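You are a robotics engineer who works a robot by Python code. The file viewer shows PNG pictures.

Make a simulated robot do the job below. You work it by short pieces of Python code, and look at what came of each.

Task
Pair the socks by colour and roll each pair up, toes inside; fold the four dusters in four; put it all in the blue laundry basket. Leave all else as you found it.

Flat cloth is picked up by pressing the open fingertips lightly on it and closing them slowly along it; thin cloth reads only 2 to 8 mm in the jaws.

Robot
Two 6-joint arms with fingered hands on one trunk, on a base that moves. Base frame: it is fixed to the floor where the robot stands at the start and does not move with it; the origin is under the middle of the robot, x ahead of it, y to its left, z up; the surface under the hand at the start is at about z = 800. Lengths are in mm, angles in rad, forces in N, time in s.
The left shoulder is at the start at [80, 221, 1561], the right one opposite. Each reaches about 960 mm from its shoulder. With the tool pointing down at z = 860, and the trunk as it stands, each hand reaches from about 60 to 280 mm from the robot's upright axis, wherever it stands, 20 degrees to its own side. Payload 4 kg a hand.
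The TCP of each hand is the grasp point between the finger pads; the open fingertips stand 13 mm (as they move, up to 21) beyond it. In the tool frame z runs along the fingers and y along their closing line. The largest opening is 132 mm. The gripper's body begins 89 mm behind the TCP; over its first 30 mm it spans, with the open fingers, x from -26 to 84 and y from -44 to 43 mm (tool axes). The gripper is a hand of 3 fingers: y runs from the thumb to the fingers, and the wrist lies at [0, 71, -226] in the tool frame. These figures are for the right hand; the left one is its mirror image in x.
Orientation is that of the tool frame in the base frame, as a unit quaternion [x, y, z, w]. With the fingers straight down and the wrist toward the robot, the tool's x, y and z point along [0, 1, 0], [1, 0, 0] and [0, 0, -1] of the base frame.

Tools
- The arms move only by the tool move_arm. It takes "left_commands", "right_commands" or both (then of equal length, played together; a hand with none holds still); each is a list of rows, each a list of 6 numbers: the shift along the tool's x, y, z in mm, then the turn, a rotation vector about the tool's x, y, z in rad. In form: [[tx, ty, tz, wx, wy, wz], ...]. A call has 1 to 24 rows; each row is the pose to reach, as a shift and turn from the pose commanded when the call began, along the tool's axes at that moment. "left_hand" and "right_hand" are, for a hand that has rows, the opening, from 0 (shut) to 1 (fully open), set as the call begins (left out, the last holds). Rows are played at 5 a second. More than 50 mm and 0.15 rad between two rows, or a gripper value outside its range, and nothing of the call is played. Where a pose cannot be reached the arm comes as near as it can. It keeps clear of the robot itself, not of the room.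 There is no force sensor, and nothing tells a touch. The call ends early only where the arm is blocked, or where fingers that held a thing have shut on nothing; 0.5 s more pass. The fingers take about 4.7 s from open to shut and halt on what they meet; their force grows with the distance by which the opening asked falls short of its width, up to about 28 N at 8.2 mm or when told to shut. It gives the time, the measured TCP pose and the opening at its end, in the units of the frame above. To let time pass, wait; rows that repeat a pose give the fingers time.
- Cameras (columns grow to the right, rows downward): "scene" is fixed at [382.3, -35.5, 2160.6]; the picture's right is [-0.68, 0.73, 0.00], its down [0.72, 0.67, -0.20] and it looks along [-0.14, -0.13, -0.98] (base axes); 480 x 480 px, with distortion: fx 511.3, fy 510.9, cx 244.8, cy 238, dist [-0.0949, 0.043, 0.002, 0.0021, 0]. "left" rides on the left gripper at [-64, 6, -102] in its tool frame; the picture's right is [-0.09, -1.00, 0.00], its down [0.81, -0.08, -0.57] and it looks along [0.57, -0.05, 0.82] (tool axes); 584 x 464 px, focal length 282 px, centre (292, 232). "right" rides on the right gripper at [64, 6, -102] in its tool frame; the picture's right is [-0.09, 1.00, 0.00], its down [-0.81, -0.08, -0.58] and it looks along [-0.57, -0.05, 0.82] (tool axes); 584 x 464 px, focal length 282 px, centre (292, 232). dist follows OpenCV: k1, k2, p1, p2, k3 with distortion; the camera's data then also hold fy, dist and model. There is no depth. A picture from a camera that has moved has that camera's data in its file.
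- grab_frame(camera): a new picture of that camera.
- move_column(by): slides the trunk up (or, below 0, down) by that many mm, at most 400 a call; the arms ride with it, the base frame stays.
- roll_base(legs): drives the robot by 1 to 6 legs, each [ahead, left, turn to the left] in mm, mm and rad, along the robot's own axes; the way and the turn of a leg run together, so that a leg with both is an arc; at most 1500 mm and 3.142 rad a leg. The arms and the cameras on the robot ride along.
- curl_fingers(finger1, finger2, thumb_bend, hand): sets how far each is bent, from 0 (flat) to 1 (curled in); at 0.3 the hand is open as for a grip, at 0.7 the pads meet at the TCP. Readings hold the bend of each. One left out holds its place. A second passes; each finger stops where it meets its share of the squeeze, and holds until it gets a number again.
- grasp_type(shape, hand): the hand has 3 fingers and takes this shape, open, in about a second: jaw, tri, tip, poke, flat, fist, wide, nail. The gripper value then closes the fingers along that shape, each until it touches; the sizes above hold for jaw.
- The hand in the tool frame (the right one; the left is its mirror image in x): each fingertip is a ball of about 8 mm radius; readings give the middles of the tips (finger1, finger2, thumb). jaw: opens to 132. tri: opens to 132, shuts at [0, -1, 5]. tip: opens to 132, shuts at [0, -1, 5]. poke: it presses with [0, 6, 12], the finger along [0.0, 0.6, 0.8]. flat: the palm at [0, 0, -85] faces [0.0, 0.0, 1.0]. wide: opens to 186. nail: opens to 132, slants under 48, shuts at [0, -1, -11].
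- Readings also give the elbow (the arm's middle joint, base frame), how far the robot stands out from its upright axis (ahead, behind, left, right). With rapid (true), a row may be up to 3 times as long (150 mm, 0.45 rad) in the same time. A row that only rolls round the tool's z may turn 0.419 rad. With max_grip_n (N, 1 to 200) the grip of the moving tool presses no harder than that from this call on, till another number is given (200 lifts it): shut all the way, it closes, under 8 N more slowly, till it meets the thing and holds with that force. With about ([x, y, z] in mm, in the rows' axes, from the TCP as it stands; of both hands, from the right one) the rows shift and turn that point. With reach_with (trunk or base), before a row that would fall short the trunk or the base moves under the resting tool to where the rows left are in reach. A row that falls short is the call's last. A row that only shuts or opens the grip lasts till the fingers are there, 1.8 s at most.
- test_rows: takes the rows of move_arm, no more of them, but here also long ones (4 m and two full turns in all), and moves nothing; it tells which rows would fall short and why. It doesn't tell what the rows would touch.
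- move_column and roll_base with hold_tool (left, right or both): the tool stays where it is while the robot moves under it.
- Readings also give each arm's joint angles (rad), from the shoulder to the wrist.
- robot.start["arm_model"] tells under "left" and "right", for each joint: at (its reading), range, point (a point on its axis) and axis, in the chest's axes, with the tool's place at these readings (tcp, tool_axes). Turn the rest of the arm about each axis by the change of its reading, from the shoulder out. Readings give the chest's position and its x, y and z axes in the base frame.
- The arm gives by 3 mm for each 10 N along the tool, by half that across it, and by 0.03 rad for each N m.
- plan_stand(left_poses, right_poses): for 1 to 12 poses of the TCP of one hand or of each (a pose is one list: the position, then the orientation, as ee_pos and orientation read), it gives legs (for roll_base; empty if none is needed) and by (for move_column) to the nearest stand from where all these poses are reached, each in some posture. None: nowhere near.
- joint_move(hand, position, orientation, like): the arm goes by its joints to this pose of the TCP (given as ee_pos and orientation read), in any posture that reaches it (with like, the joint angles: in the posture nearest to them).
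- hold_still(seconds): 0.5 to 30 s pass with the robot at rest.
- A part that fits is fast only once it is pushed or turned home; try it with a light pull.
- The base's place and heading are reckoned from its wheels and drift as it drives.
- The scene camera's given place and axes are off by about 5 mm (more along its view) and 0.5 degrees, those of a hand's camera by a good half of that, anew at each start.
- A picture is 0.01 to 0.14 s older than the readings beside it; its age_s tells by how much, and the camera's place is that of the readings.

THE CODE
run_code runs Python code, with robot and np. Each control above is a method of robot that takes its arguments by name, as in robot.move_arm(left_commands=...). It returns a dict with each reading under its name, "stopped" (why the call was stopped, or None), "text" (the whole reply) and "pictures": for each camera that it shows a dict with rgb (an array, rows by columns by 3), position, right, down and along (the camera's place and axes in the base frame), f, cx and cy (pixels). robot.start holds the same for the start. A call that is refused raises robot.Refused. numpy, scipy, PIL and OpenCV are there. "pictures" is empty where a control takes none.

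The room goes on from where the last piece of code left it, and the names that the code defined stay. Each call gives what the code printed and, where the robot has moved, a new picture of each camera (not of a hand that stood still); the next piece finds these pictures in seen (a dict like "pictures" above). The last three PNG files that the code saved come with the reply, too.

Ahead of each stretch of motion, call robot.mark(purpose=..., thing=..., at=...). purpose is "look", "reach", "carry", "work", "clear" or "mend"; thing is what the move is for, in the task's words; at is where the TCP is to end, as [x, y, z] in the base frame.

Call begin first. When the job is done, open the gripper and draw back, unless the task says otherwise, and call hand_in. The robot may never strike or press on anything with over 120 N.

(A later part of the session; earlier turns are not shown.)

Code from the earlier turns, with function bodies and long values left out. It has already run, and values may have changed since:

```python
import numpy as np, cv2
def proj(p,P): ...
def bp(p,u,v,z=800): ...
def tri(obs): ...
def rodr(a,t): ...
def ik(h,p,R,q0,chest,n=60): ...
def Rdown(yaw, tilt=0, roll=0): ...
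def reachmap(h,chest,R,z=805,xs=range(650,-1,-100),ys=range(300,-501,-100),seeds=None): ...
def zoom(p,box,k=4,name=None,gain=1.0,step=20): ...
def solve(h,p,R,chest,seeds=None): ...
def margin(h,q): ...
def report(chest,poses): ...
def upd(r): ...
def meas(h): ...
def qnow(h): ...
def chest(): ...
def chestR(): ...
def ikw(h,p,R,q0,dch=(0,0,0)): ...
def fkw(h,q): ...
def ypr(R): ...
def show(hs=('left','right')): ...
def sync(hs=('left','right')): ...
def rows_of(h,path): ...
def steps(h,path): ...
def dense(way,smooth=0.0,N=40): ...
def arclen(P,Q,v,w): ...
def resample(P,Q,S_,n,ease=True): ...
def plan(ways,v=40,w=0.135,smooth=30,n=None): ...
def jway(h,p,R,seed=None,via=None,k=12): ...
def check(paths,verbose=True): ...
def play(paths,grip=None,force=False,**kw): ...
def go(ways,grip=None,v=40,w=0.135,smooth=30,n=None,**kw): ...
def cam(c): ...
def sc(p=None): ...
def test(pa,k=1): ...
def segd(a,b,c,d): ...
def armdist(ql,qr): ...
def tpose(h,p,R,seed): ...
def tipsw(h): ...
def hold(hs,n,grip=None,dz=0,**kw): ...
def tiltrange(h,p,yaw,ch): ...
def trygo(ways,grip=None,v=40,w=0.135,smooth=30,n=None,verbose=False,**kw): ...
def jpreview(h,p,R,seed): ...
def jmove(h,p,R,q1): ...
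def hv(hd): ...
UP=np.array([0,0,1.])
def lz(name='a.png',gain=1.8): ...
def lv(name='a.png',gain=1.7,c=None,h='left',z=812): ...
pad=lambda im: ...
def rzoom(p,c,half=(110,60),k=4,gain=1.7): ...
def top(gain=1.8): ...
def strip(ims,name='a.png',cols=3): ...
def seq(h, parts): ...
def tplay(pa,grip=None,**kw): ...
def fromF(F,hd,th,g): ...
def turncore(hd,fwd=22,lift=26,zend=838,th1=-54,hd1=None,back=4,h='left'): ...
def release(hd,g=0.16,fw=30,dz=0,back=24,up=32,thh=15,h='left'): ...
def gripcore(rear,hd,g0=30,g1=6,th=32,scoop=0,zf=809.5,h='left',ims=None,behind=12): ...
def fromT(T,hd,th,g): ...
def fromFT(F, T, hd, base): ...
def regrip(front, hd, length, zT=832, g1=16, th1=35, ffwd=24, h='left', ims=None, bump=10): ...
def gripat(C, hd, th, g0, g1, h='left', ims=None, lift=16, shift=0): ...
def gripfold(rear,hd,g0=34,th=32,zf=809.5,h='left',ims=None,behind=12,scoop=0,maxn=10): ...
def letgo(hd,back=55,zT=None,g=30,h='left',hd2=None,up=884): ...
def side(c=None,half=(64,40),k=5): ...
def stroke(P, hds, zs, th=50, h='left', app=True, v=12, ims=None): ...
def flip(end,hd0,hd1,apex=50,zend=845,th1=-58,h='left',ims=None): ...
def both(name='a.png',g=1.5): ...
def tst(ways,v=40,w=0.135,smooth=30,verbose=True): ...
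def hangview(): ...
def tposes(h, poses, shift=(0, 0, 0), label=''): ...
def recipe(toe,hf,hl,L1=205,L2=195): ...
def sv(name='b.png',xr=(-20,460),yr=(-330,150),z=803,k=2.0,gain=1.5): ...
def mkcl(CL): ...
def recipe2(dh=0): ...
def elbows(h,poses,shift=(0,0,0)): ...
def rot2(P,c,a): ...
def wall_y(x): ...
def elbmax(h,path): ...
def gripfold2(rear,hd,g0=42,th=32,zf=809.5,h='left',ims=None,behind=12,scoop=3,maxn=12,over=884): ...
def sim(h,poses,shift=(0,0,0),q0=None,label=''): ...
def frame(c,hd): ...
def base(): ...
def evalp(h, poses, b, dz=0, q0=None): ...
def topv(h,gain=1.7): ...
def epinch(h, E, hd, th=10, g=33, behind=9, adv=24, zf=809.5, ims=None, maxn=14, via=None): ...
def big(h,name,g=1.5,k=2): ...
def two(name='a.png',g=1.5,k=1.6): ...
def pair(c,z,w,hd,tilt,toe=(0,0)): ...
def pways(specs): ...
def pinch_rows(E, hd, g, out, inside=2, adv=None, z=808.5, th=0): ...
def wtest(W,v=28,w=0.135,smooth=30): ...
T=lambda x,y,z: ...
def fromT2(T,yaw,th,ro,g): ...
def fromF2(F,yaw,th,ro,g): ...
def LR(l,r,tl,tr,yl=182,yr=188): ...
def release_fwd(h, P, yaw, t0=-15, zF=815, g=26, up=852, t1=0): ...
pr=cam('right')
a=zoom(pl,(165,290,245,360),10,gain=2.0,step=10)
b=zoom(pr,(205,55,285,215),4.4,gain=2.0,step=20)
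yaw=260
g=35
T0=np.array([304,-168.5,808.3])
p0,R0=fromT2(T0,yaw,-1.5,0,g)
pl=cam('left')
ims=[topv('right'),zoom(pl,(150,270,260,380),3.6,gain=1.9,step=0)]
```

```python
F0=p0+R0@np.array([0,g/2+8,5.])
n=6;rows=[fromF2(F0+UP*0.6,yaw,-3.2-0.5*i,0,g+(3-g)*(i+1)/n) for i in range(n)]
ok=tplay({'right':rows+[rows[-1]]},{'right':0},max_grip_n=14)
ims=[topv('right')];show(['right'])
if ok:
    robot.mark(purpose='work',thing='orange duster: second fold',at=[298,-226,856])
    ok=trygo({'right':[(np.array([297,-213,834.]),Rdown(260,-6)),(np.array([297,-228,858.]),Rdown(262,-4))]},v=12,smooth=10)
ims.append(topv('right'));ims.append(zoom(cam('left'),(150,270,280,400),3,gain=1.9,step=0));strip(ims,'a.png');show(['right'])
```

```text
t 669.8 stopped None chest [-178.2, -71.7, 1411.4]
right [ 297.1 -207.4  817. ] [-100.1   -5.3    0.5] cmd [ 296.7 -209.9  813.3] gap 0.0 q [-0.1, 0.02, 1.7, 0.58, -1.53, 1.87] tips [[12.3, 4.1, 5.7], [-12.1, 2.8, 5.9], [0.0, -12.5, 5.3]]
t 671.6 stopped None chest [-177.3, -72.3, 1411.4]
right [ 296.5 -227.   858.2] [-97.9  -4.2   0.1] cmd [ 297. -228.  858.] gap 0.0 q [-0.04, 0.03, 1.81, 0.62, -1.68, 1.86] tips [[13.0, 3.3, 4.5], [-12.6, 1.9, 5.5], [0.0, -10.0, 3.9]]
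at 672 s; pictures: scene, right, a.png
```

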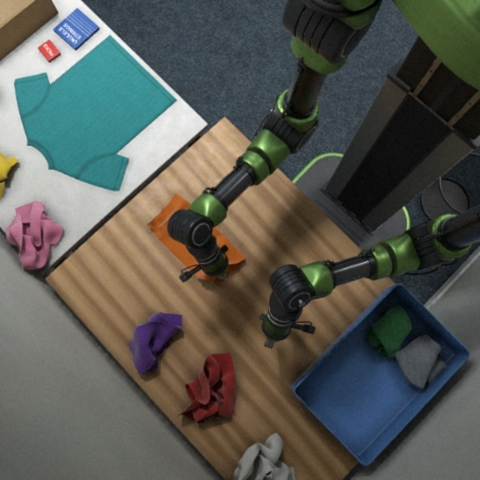

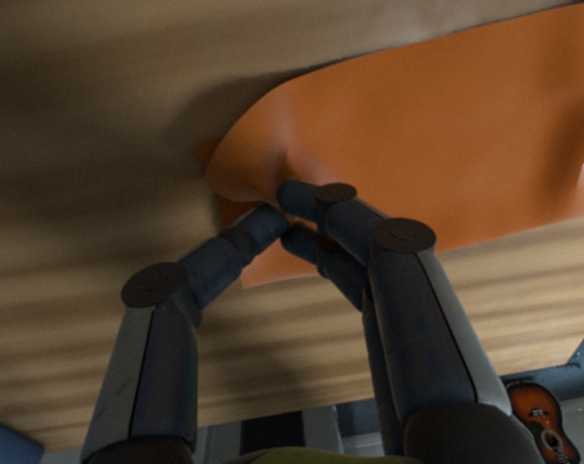

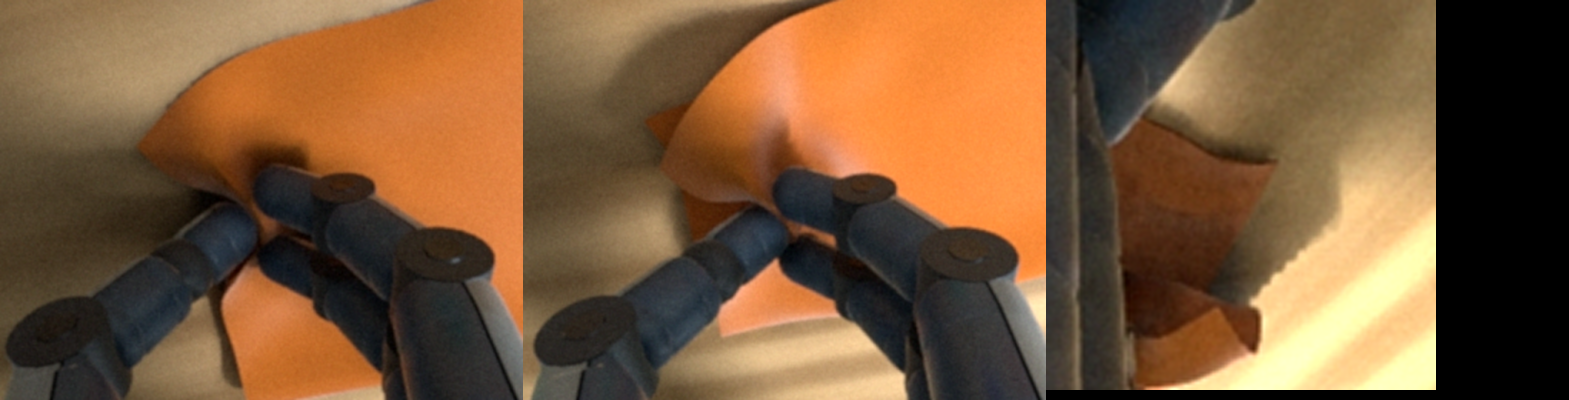

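```python
pr=cam('right');print('L',np.round(bp(pr,243,288,812)),np.round(bp(pr,243,288,820)))
sv('b.png',xr=(130,400),yr=(-480,-90),z=805,k=2.4)
for yl,tl,rl_ in ((255,-25,10),(245,-20,12),(235,-20,15)):
    W={'left':[(np.array([218,-200,822.]),Rdown(yl,tl,rl_)),(np.array([218,-235,862.]),Rdown(yl,tl,rl_)),(np.array([220,-310,905.]),Rdown(yl,tl+5,rl_)),(np.array([224,-390,865.]),Rdown(yl,tl+8,rl_)),(np.array([226,-418,826.]),Rdown(yl,tl+10,rl_))],
       'right':[(np.array([297,-229,858.]),Rdown(262,0)),(np.array([298,-240,868.]),Rdown(262,8)),(np.array([302,-315,905.]),Rdown(260,10)),(np.array([306,-395,865.]),Rdown(255,12)),(np.array([308,-425,826.]),Rdown(255,12))]}
    print(yl,tl,rl_);wtest(W,v=20)
```

```text
L [ 219. -177.  812.] [ 226. -180.  820.]
255 -25 10
left n 26 err 7.0@25 margin 0.06 dq 0.33 step 19 0.093 zmin 825 wrist xmax 235 ymax -48 zmin 1056 qend [-1.1, 0.88, 0.38, -0.39, -1.51, -0.57]
right n 26 err 0.2@24 margin 0.12 dq 0.07 step 10 0.067 zmin 826 wrist xmax 288 ymax -292 zmin 1032 qend [0.57, 0.19, 1.43, 0.9, -1.85, 1.42]
    ['left hand would fall short: row 13 (row 13: the arm would meet the other arm; short by 26.0 mm and 0.017 rad; the last pose is in reach with the trunk moved by -150.0 mm; with reach_with the robot looks for a place from '] (219, array([ -57.,  125., 1038.]))
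245 -20 12
left n 26 err 10.2@25 margin 0.00 dq 0.45 step 19 0.077 zmin 825 wrist xmax 234 ymax -48 zmin 1057 qend [-1.13, 1.05, 0.03, -0.52, -1.33, -0.59]
right n 26 err 0.2@24 margin 0.12 dq 0.07 step 10 0.067 zmin 826 wrist xmax 288 ymax -292 zmin 1032 qend [0.57, 0.19, 1.43, 0.9, -1.85, 1.42]
    ['left hand would fall short: row 12, 13 (row 12: the arm would meet the other arm; short by 14.0 mm and 0.017 rad; the last pose is in reach with the trunk moved by -150.0 mm; with reach_with the robot looks for a place f'] (219, array([ -58.,  125., 1038.]))
235 -20 15
left n 26 err 0.3@0 margin 0.21 dq 0.20 step 19 0.067 zmin 825 wrist xmax 233 ymax -47 zmin 1053 qend [-1.13, 0.82, 0.47, -0.57, -1.42, -0.8]
right n 26 err 0.2@24 margin 0.12 dq 0.07 step 10 0.067 zmin 826 wrist xmax 288 ymax -292 zmin 1032 qend [0.57, 0.19, 1.43, 0.9, -1.85, 1.42]
    ['left hand would fall short: row 12, 13 (row 12: the arm would meet the other arm; short by 8.0 mm and 0.0 rad; the last pose is in reach with the trunk moved by -100.0 mm; with reach_with the robot looks for a place from'] (219, array([ -59.,  125., 1038.]))
at 672 s; pictures: scene, b.png
```

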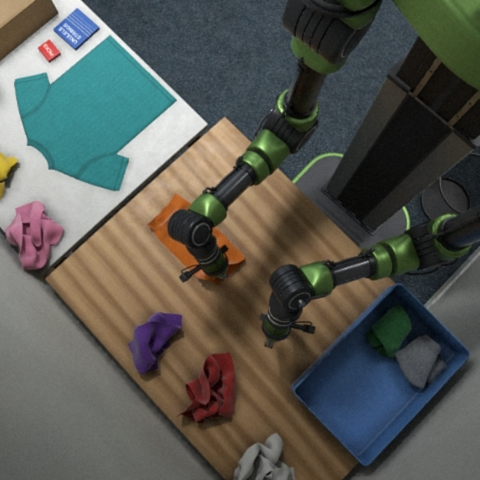

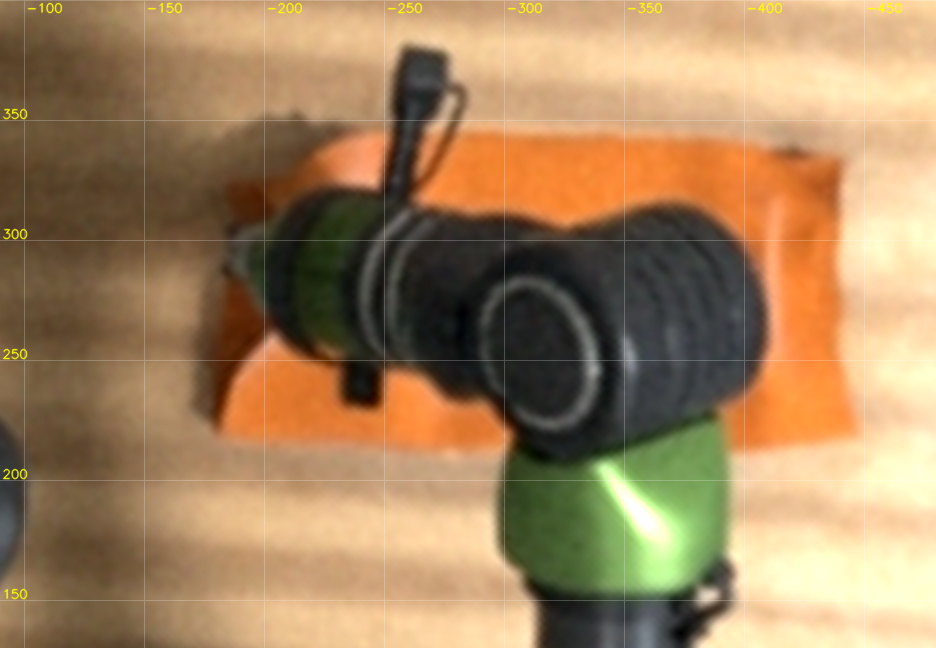

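```python
sh=np.array([0,120,0])
for yl,tl,rl_,tr in ((255,-30,10,14),(245,-26,15,14),(255,-30,18,18)):
    W={'left':[(np.array([228,-200,822.])+sh,Rdown(yl,tl,rl_)),(np.array([226,-235,862.])+sh,Rdown(yl,tl,rl_)),(np.array([224,-310,905.])+sh,Rdown(yl,tl+2,rl_)),(np.array([226,-390,865.])+sh,Rdown(yl,tl+4,rl_)),(np.array([228,-418,826.])+sh,Rdown(yl,tl+6,rl_))],
       'right':[(np.array([297,-229,858.])+sh,Rdown(262,8)),(np.array([296,-240,868.])+sh,Rdown(262,tr)),(np.array([296,-315,905.])+sh,Rdown(262,tr)),(np.array([298,-395,865.])+sh,Rdown(262,tr)),(np.array([300,-425,826.])+sh,Rdown(262,tr))]}
    print(yl,tl,rl_)
    print([l[:200] for l in robot.test_rows(**{h+'_commands':rows_of(h,W[h]) for h in W})['text'].split('\n') if 'fingertips' not in l])
    check(plan(W))
```

```text
255 -30 10
['every row is in reach']
left n 16 err 0.0@14 margin 0.10 dq 0.17 step 39 0.131 zmin 825 wrist xmax 236 ymax -24 zmin 1055 qend [-0.94, 0.35, 1.28, -0.31, -1.71, -0.82]
right n 16 err 0.3@0 margin 0.22 dq 0.09 step 24 0.081 zmin 826 wrist xmax 288 ymax -216 zmin 1028 qend [0.33, 0.07, 1.57, 0.94, -1.77, 1.51]
245 -26 15
['every row is in reach']
left n 15 err 0.0@13 margin 0.17 dq 0.17 step 38 0.129 zmin 825 wrist xmax 234 ymax -28 zmin 1054 qend [-0.98, 0.33, 1.31, -0.42, -1.65, -0.92]
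right n 15 err 0.3@0 margin 0.22 dq 0.10 step 26 0.087 zmin 826 wrist xmax 288 ymax -218 zmin 1028 qend [0.33, 0.07, 1.57, 0.94, -1.77, 1.51]
255 -30 18
['every row is in reach']
left n 16 err 0.0@14 margin 0.18 dq 0.17 step 40 0.135 zmin 826 wrist xmax 234 ymax -19 zmin 1050 qend [-0.99, 0.29, 1.35, -0.39, -1.66, -0.7]
right n 16 err 0.3@0 margin 0.21 dq 0.09 step 25 0.085 zmin 826 wrist xmax 288 ymax -216 zmin 1019 qend [0.37, 0.08, 1.54, 1.01, -1.79, 1.49]
at 672 s; pictures: scene
```

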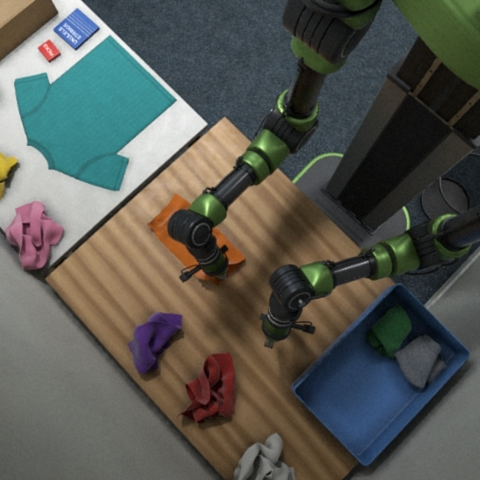

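```python
robot.mark(purpose='reach',thing='orange duster, folded end',at=[228,-160,850])
r=upd(robot.roll_base(legs=[[0,-120,0]],hold_tool='both'));print(r['text'][:400]);sync();show()
```

```text
t: 675.0
left_ee_pos: [301.7, -6.5, 871.8]
left_orientation: [0.842, -0.539, -0.001, 0.0]
left_finger_gap: 30.8
left_shape: jaw
left_bend: [0.61, 0.62, 0.61]
left_fingertips: [[-12.0, 22.2, 4.6], [12.1, 22.2, 5.6], [0.0, -24.7, 4.4]]
left_joint angles: [-0.197, -0.093, 0.0, 1.962, -0.41, -1.297, -2.512]
left_elbow: [-95.0, 31.0, 1035.0]
right_ee_pos: [297.6, -224.3, 857.7]
right_orientation: [0.99
t 675.0 stopped None chest [-176.8, -188.3, 1411.4]
left [301.7  -6.5 871.8] [-1.553e+02 -1.000e-01 -1.000e-01] cmd [301.7  -6.5 871.8] gap 30.8 q [-0.2, -0.09, 1.96, -0.41, -1.3, -2.51] tips [[-12.0, 22.2, 4.6], [12.1, 22.2, 5.6], [0.0, -24.7, 4.4]]
right [ 297.6 -224.3  857.7] [-97.9  -4.3  -0.1] cmd [ 297.6 -224.3  857.7] gap 0.0 q [-0.33, 0.09, 1.74, 0.55, -1.52, 2.09] tips [[13.0, 3.3, 4.5], [-12.6, 1.9, 5.5], [0.0, -10.0, 3.9]]
at 675 s; pictures: scene
```

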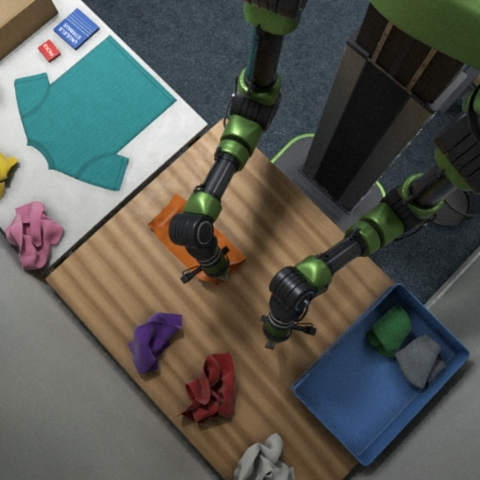

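```python
W={'left':[(np.array([255,-90,868.]),Rdown(232,-16,7)),(np.array([232,-168,848.]),Rdown(255,-28,12))],
   'right':[(np.array([294,-229,864.]),Rdown(262,12))]}
ok=trygo(W,grip={'left':30/132},v=24,w=0.145,verbose=True);show();two('a.png');lv('b.png',z=808);None
```

```text
left n 9 err 0.0@1 margin 0.32 dq 0.17 step 22 0.134 zmin 848 wrist xmax 238 ymax -44 zmin 1076 qend [-0.46, -0.13, 1.93, -0.25, -1.68, -1.29]
right n 9 err 0.3@7 margin 0.50 dq 0.04 step 1 0.035 zmin 858 wrist xmax 289 ymax -283 zmin 1070 qend [-0.17, 0.01, 1.76, 0.86, -1.46, 1.92]
t 678.0 stopped None chest [-177.2, -188.9, 1411.4]
left [ 232.3 -168.8  847.8] [-105.   -27.9   11.8] cmd [ 232. -168.  848.] gap 31.5 q [-0.46, -0.13, 1.94, -0.25, -1.69, -1.29] tips [[-11.8, 23.3, 5.3], [11.7, 23.4, 6.0], [0.0, -24.7, 4.4]]
right [ 294.3 -229.2  864.2] [-97.9  11.9   0.1] cmd [ 294. -229.  864.] gap 0.0 q [-0.18, 0.01, 1.78, 0.85, -1.46, 1.93] tips [[13.0, 3.3, 4.5], [-12.6, 1.9, 5.5], [0.0, -10.0, 3.9]]
at 678 s; pictures: scene, right, left, a.png, b.png
```

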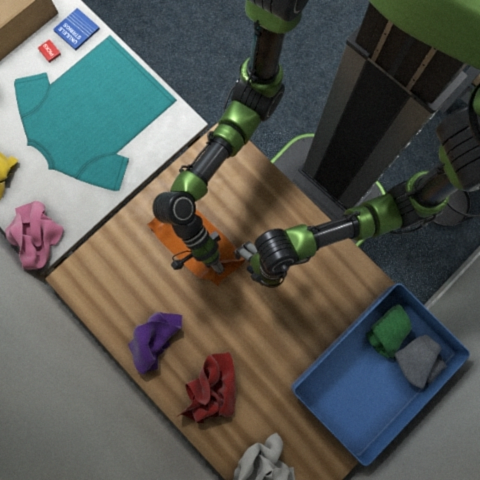

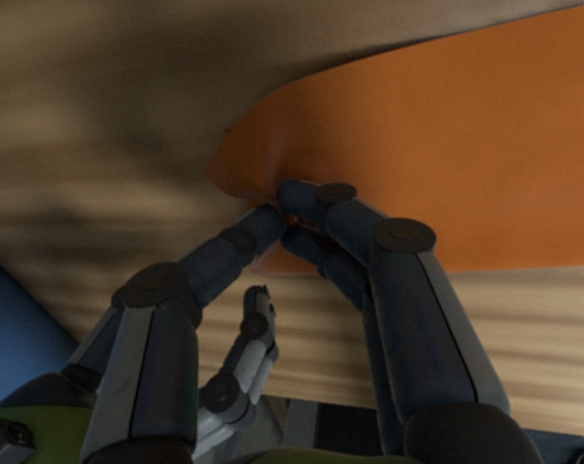

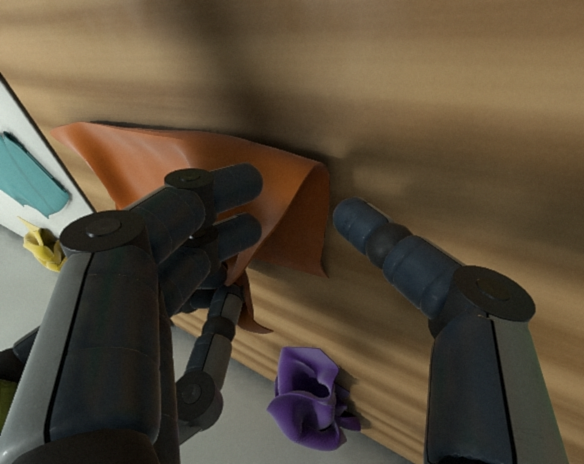

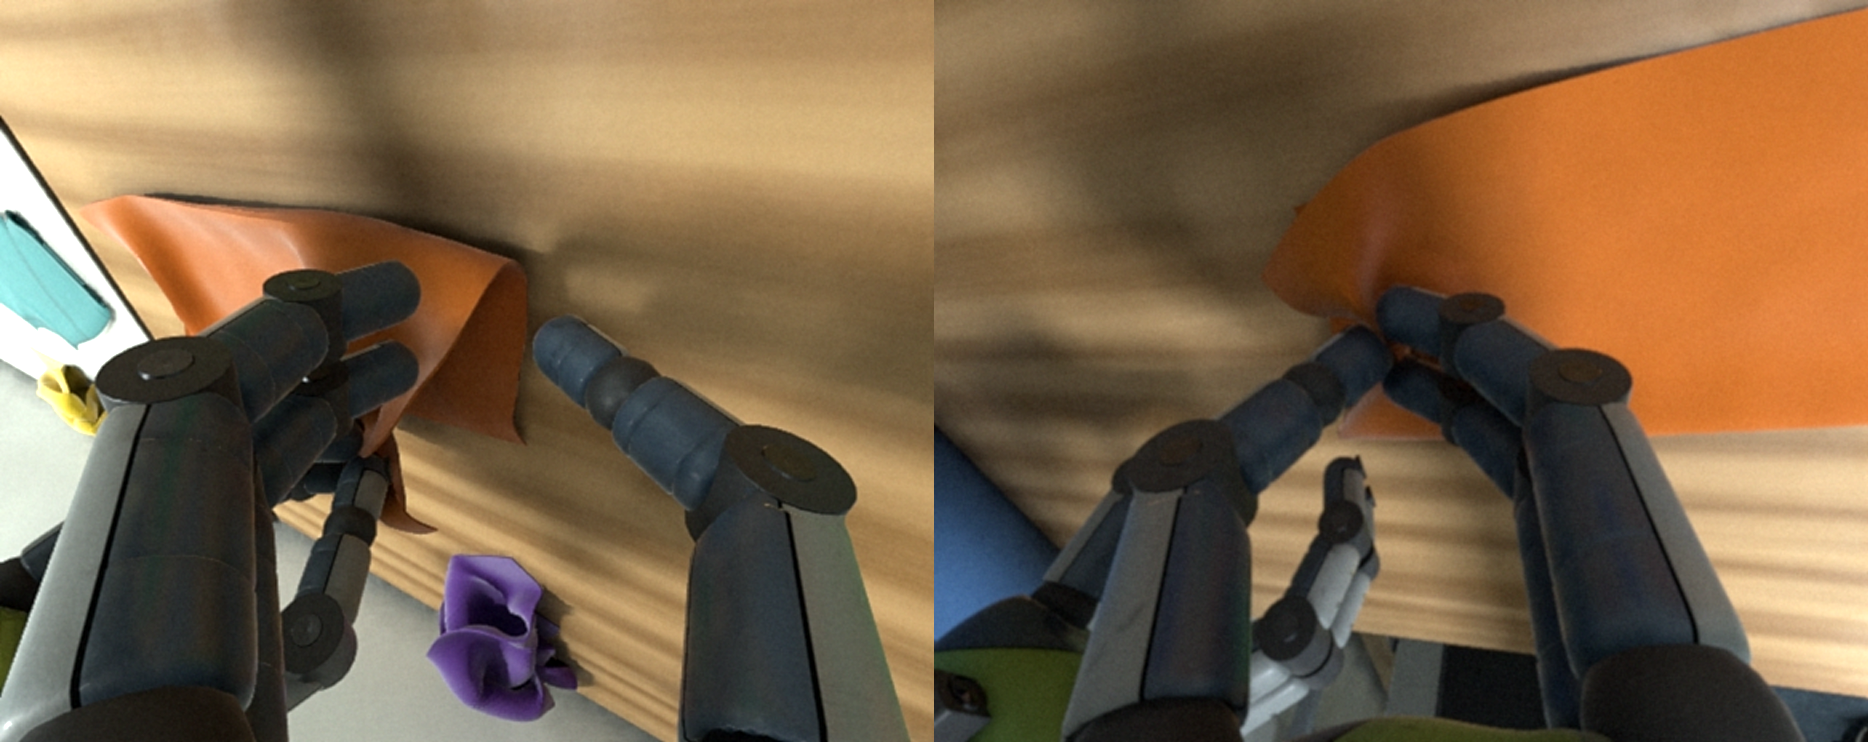

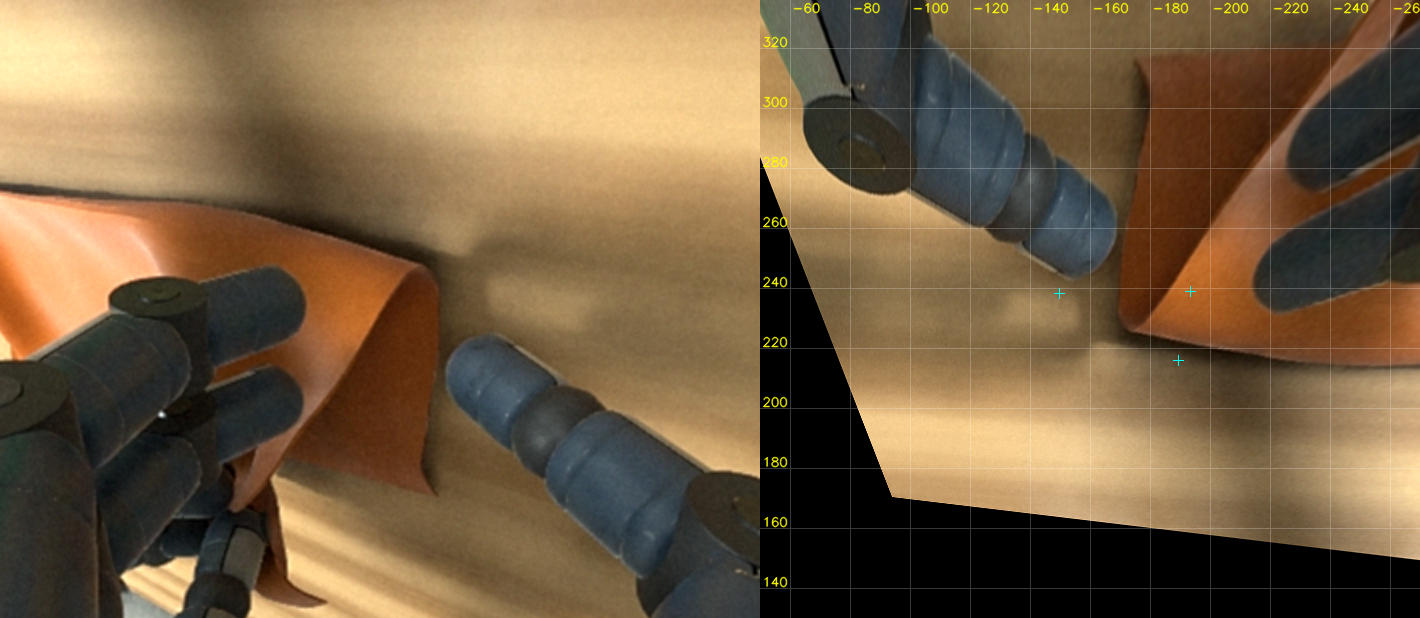

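```python
pl=cam('left');pr=cam('right')
a=zoom(pl,(240,140,350,290),5,gain=2.0,step=10); b=zoom(pr,(225,225,310,300),8,gain=2.0,step=10)
print(tri([(pl,323,163),(pr,252,273)]),tri([(pl,328,277),(pr,226,130)]))
strip([a,b],'a.png')
```

```text
(array([ 220.49677389, -169.37896962,  816.45107978]), [array([-2.8, -2.2]), array([-2., -1.])]) (array([ 322.92110175, -179.9809016 ,  800.71187186]), [array([-1.8, -2.3]), array([-3.7, -1.2])])
at 678 s; pictures: a.png
```

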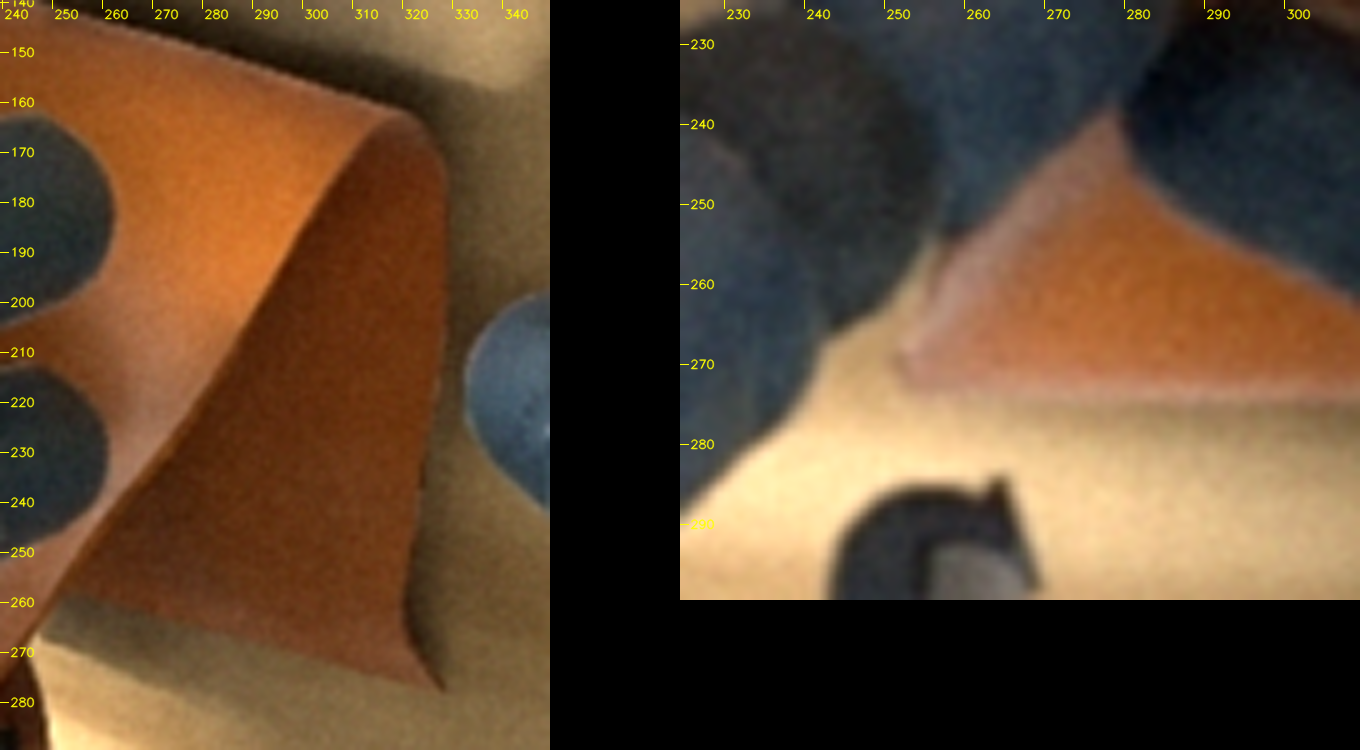

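```python
robot.mark(purpose='work',thing='orange duster: second fold',at=[286,-238,888])
W={'left':[(np.array([236,-158,842.]),Rdown(258,-32,10))],'right':[(np.array([287,-238,888.]),Rdown(262,16))]}
ok=trygo(W,grip={'left':42/132},v=8,w=0.1);show()
pl=cam('left');pr=cam('right')
strip([zoom(pl,(200,110,380,310),4,gain=2.0,step=20),zoom(pr,(170,110,350,310),4,gain=2.0,step=20)],'a.png')
```

```text
t 679.6 stopped None chest [-177.1, -189.0, 1411.4]
left [ 236.8 -159.8  842. ] [-101.8  -31.7    9.9] cmd [ 236. -158.  842.] gap 42.8 q [-0.39, -0.13, 1.91, -0.18, -1.67, -1.31] tips [[-12.1, 28.9, 4.9], [11.9, 28.5, 4.9], [0.0, -29.9, 4.3]]
right [ 286.6 -238.7  888.4] [-98.   16.   -0.1] cmd [ 287. -238.  888.] gap 0.0 q [-0.12, -0.02, 1.85, 0.93, -1.51, 1.93] tips [[13.0, 3.3, 4.5], [-12.6, 1.9, 5.5], [0.0, -10.0, 3.9]]
at 680 s; pictures: scene, right, left, a.png
```

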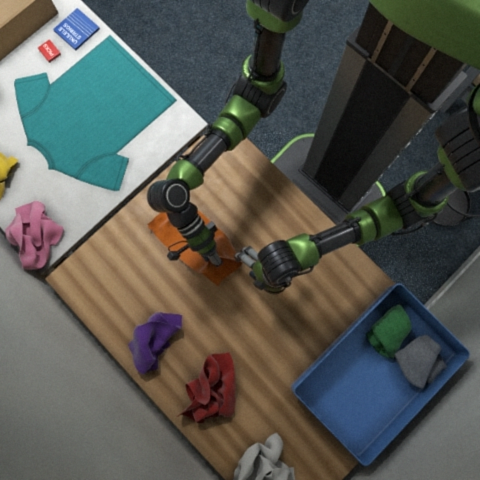

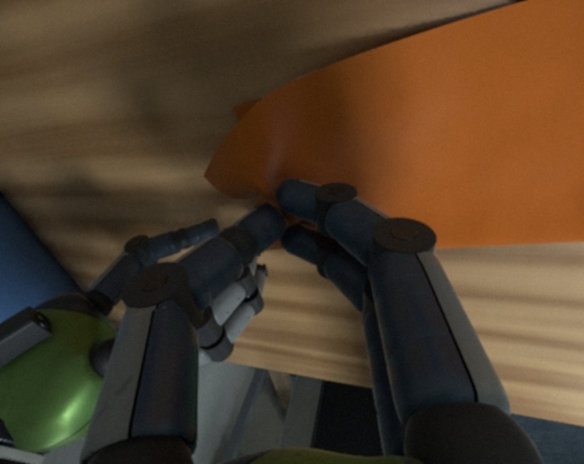

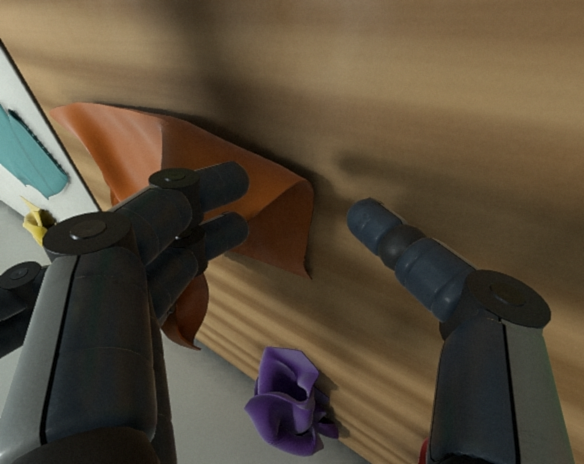

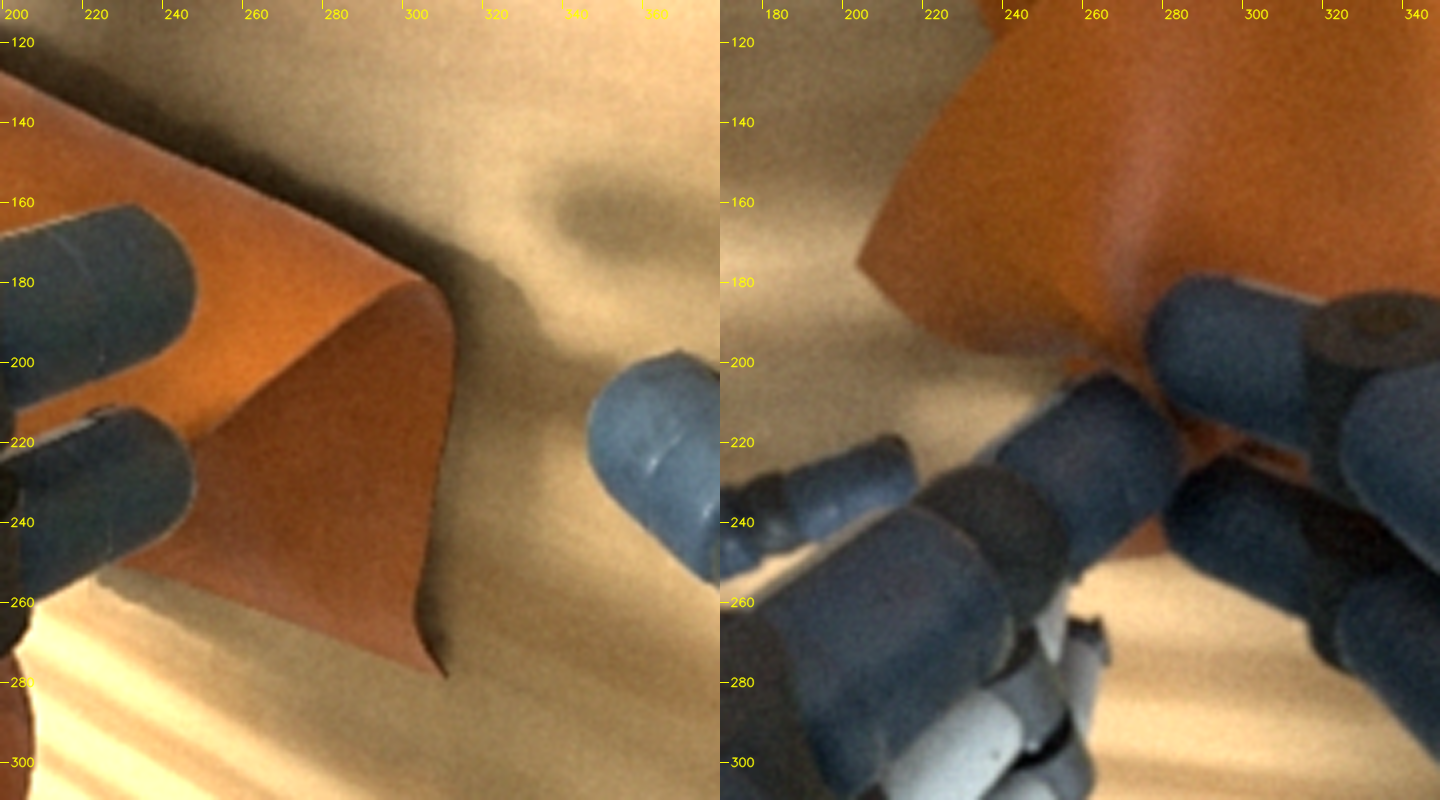

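```python
robot.mark(purpose='mend',thing='orange duster: second fold',at=[284,-226,848])
W={'left':[(np.array([228,-160,842.]),Rdown(250,-32,10))],'right':[(np.array([284,-226,848.]),Rdown(262,18))]}
ok=trygo(W,grip={'left':34/132},v=12,w=0.1);show()
pl=cam('left');pr=cam('right')
strip([zoom(pl,(200,110,380,310),4,gain=2.0,step=20),zoom(pr,(170,130,350,330),4,gain=2.0,step=20)],'a.png')
```

```text
t 681.0 stopped None chest [-177.3, -188.9, 1411.4]
left [ 228.8 -161.3  841.9] [-109.8  -31.9   10.1] cmd [ 228. -160.  842.] gap 34.0 q [-0.38, -0.13, 1.91, -0.15, -1.65, -1.45] tips [[-11.1, 25.4, 5.2], [12.5, 24.8, 5.0], [-0.7, -26.0, 3.7]]
right [ 284.  -226.2  848. ] [-97.9  17.7   0.2] cmd [ 284. -226.  848.] gap 0.0 q [-0.14, -0.04, 1.74, 0.97, -1.41, 1.83] tips [[13.0, 3.3, 4.5], [-12.6, 1.9, 5.5], [0.0, -10.0, 3.9]]
at 681 s; pictures: scene, right, left, a.png
```

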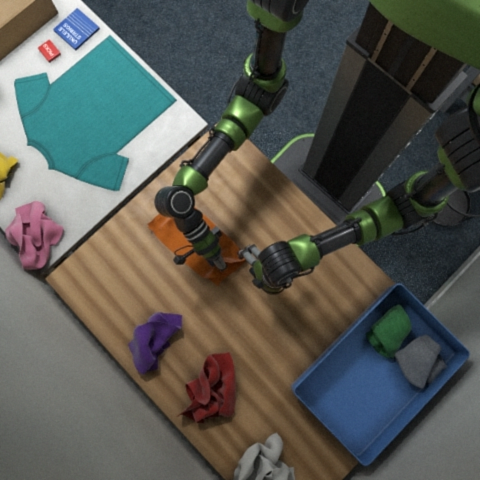

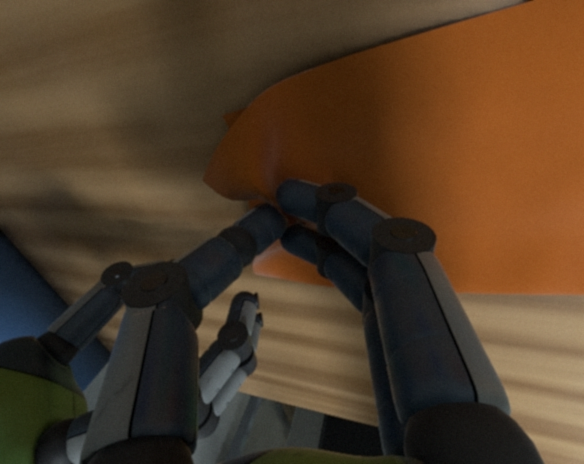

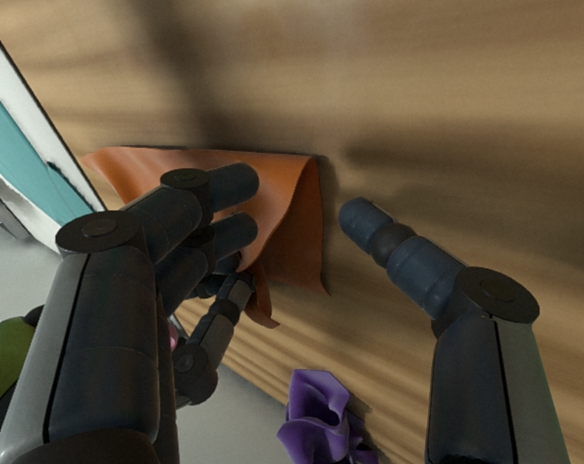

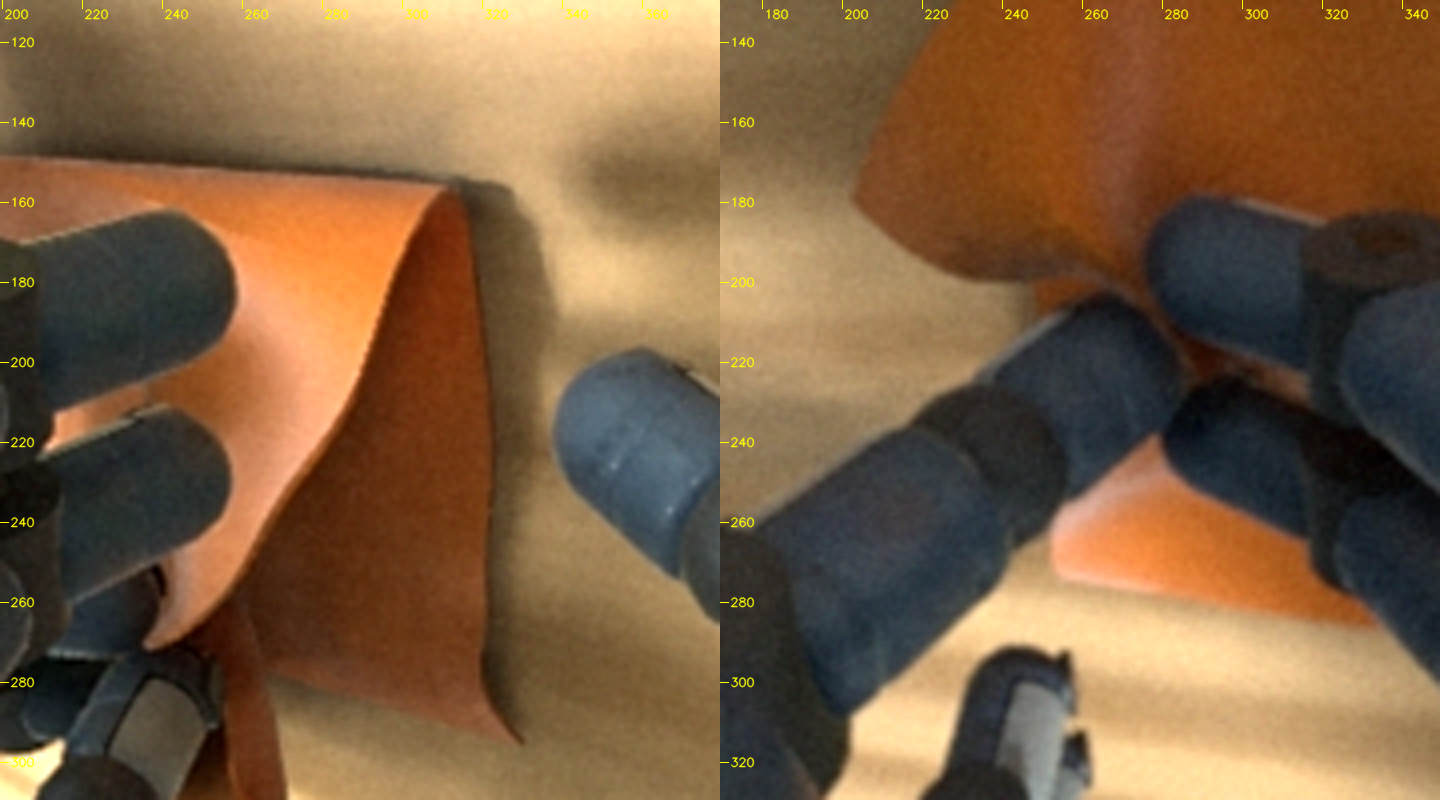

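```python
print(tri([(pl,311,157),(pr,254,272)]))
T=tipsw('left')[2];S=bp(pl,356,155,800.5);print('thumb',np.round(T,1),'shadow',np.round(S,1),(T-S)/(T[2]-800.5))
for (u,v) in [(327,158),(334,175),(338,195),(333,220),(327,245)]: print('sh',np.round(bp(pl,u,v,800.5),1))
for (u,v) in [(316,165),(320,190),(322,220),(321,250),(320,275),(330,295)]: print('outer',[np.round(bp(pl,u,v,z),0)[:2].tolist() for z in (802,807,812)])
for (u,v) in [(301,170),(293,192),(285,213),(270,235)]: print('inner',[np.round(bp(pl,u,v,z),0)[:2].tolist() for z in (820,828,836)])
print(pl['position'])
```

```text
(array([ 214.47933117, -168.33279605,  809.32009323]), [array([0.3, 0.2]), array([0.2, 0.1])])
thumb [ 235.6 -142.4  825. ] shadow [ 216.4 -149.   800.5] [0.7830262  0.27196038 1.        ]
sh [ 218.4 -164.8  800.5]
sh [ 227.6 -162.1  800.5]
sh [ 239.3 -161.1  800.5]
sh [ 256.6 -166.4  800.5]
sh [ 277.1 -173.4  800.5]
outer [[222.0, -171.0], [220.0, -168.0], [217.0, -165.0]]
outer [[237.0, -171.0], [234.0, -168.0], [231.0, -165.0]]
outer [[257.0, -173.0], [253.0, -170.0], [249.0, -166.0]]
outer [[281.0, -178.0], [276.0, -174.0], [272.0, -171.0]]
outer [[305.0, -182.0], [300.0, -179.0], [294.0, -175.0]]
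outer [[324.0, -177.0], [317.0, -173.0], [311.0, -170.0]]
inner [[216.0, -168.0], [212.0, -162.0], [208.0, -156.0]]
inner [[229.0, -176.0], [224.0, -169.0], [219.0, -163.0]]
inner [[243.0, -184.0], [237.0, -177.0], [231.0, -170.0]]
inner [[262.0, -201.0], [254.0, -192.0], [246.0, -184.0]]
[166.  -94.2 921. ]
at 681 s; pictures: none, as the robot has not moved
```

```python
robot.mark(purpose='reach',thing='orange duster, folded end',at=[230,-203,826])
yl,tl,rl_=256,-30,15
w1=[fromT2([238,-162,815],yl,tl,rl_,34),fromT2([236,-184,813],yl,tl,rl_,34)]
n=6;rows=[fromT2(np.array([236,-184,813])+np.array([-3,-13,3.5])*(i+1)/n,yl,tl,rl_,34-31*(i+1)/n) for i in range(n)]
ok=trygo({'left':w1},v=12,smooth=10)
ims=[topv('left')]
if ok: ok=tplay({'left':rows},{'left':0},max_grip_n=14)
ims.append(topv('left'));strip(ims,'a.png');show()
```

```text
t 685.3 stopped None chest [-177.2, -189.1, 1411.4]
left [ 231.1 -205.2  825.4] [-104.1  -30.    15.1] cmd [ 230.3 -203.7  825.1] gap 0.0 q [-0.55, -0.13, 1.86, -0.24, -1.59, -1.13] tips [[-12.3, 3.5, 5.2], [12.2, 5.0, 6.1], [-0.4, -4.8, 4.7]]
right [ 283.8 -226.2  847.8] [-97.9  17.6   0.1] cmd [ 284. -226.  848.] gap 0.0 q [-0.14, -0.04, 1.74, 0.97, -1.41, 1.83] tips [[13.0, 3.3, 4.5], [-12.6, 1.9, 5.5], [0.0, -10.0, 3.9]]
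at 685 s; pictures: scene, left, a.png
```

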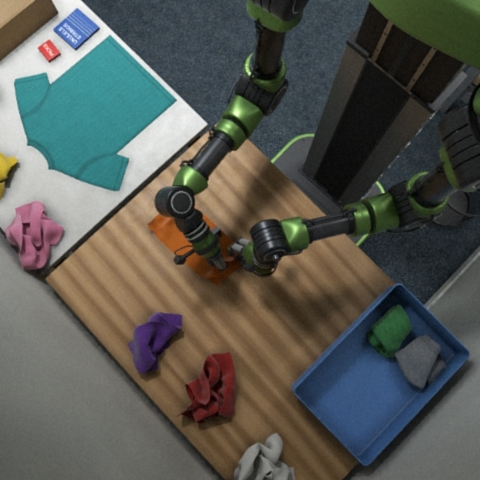

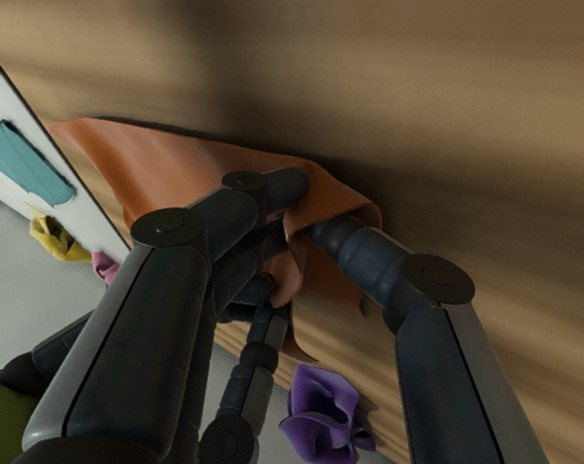

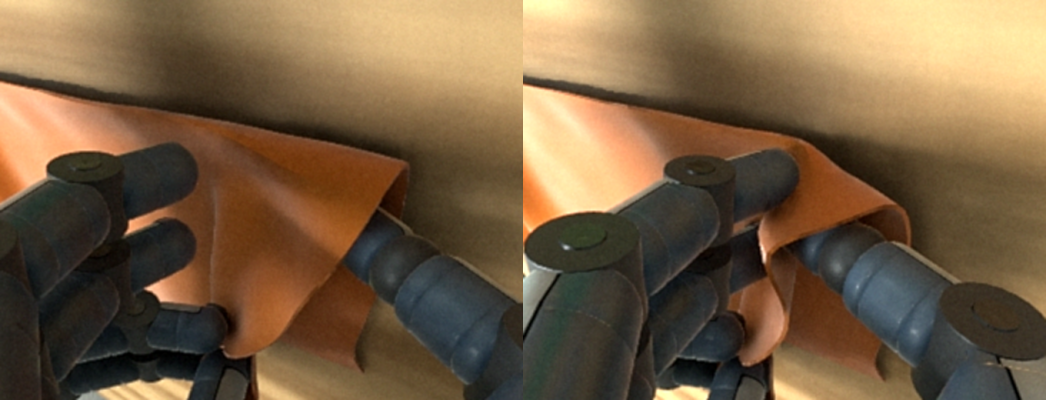

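```python
robot.mark(purpose='work',thing='orange duster: second fold',at=[231,-396,845])
A=lambda *a: np.array(a,float)
W={'left':[(A(228,-220,858),Rdown(256,-30,14)),(A(228,-260,890),Rdown(258,-28,13)),(A(229,-315,900),Rdown(260,-26,12)),(A(230,-368,878),Rdown(260,-23,12)),(A(231,-396,845),Rdown(260,-20,12))],
   'right':[(A(294,-232,868),Rdown(264,18)),(A(298,-266,898),Rdown(266,19)),(A(302,-320,906),Rdown(266,20)),(A(304,-376,882),Rdown(266,21)),(A(305,-404,846),Rdown(266,22))]}
ok=trygo(W,v=16,smooth=20,verbose=True);show();two('a.png');sv('b.png',xr=(130,400),yr=(-500,-130),z=805,k=2.4);None
```

```text
left n 17 err 0.1@16 margin 0.08 dq 0.07 step 15 0.018 zmin 833 wrist xmax 188 ymax -147 zmin 1058 qend [-0.96, 0.33, 1.37, -0.38, -1.83, -0.75]
right n 17 err 0.3@8 margin 0.16 dq 0.05 step 14 0.022 zmin 846 wrist xmax 294 ymax -364 zmin 1029 qend [0.34, 0.11, 1.53, 1.08, -1.85, 1.5]
t 689.2 stopped None chest [-176.7, -190.5, 1411.4]
left [ 234.5 -397.6  844.3] [-99.9 -19.9  12.1] cmd [ 231. -396.  845.] gap 0.0 q [-0.96, 0.33, 1.38, -0.38, -1.83, -0.74] tips [[-12.3, 3.5, 5.2], [11.8, 4.4, 7.0], [-0.4, -4.8, 4.7]]
right [ 301.7 -405.   846.1] [-93.8  21.8  -0.3] cmd [ 305. -404.  846.] gap 0.0 q [0.34, 0.09, 1.56, 1.08, -1.86, 1.51] tips [[13.0, 3.3, 4.5], [-12.6, 1.9, 5.5], [0.0, -10.0, 3.9]]
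at 689 s; pictures: scene, right, left, a.png, b.png
```

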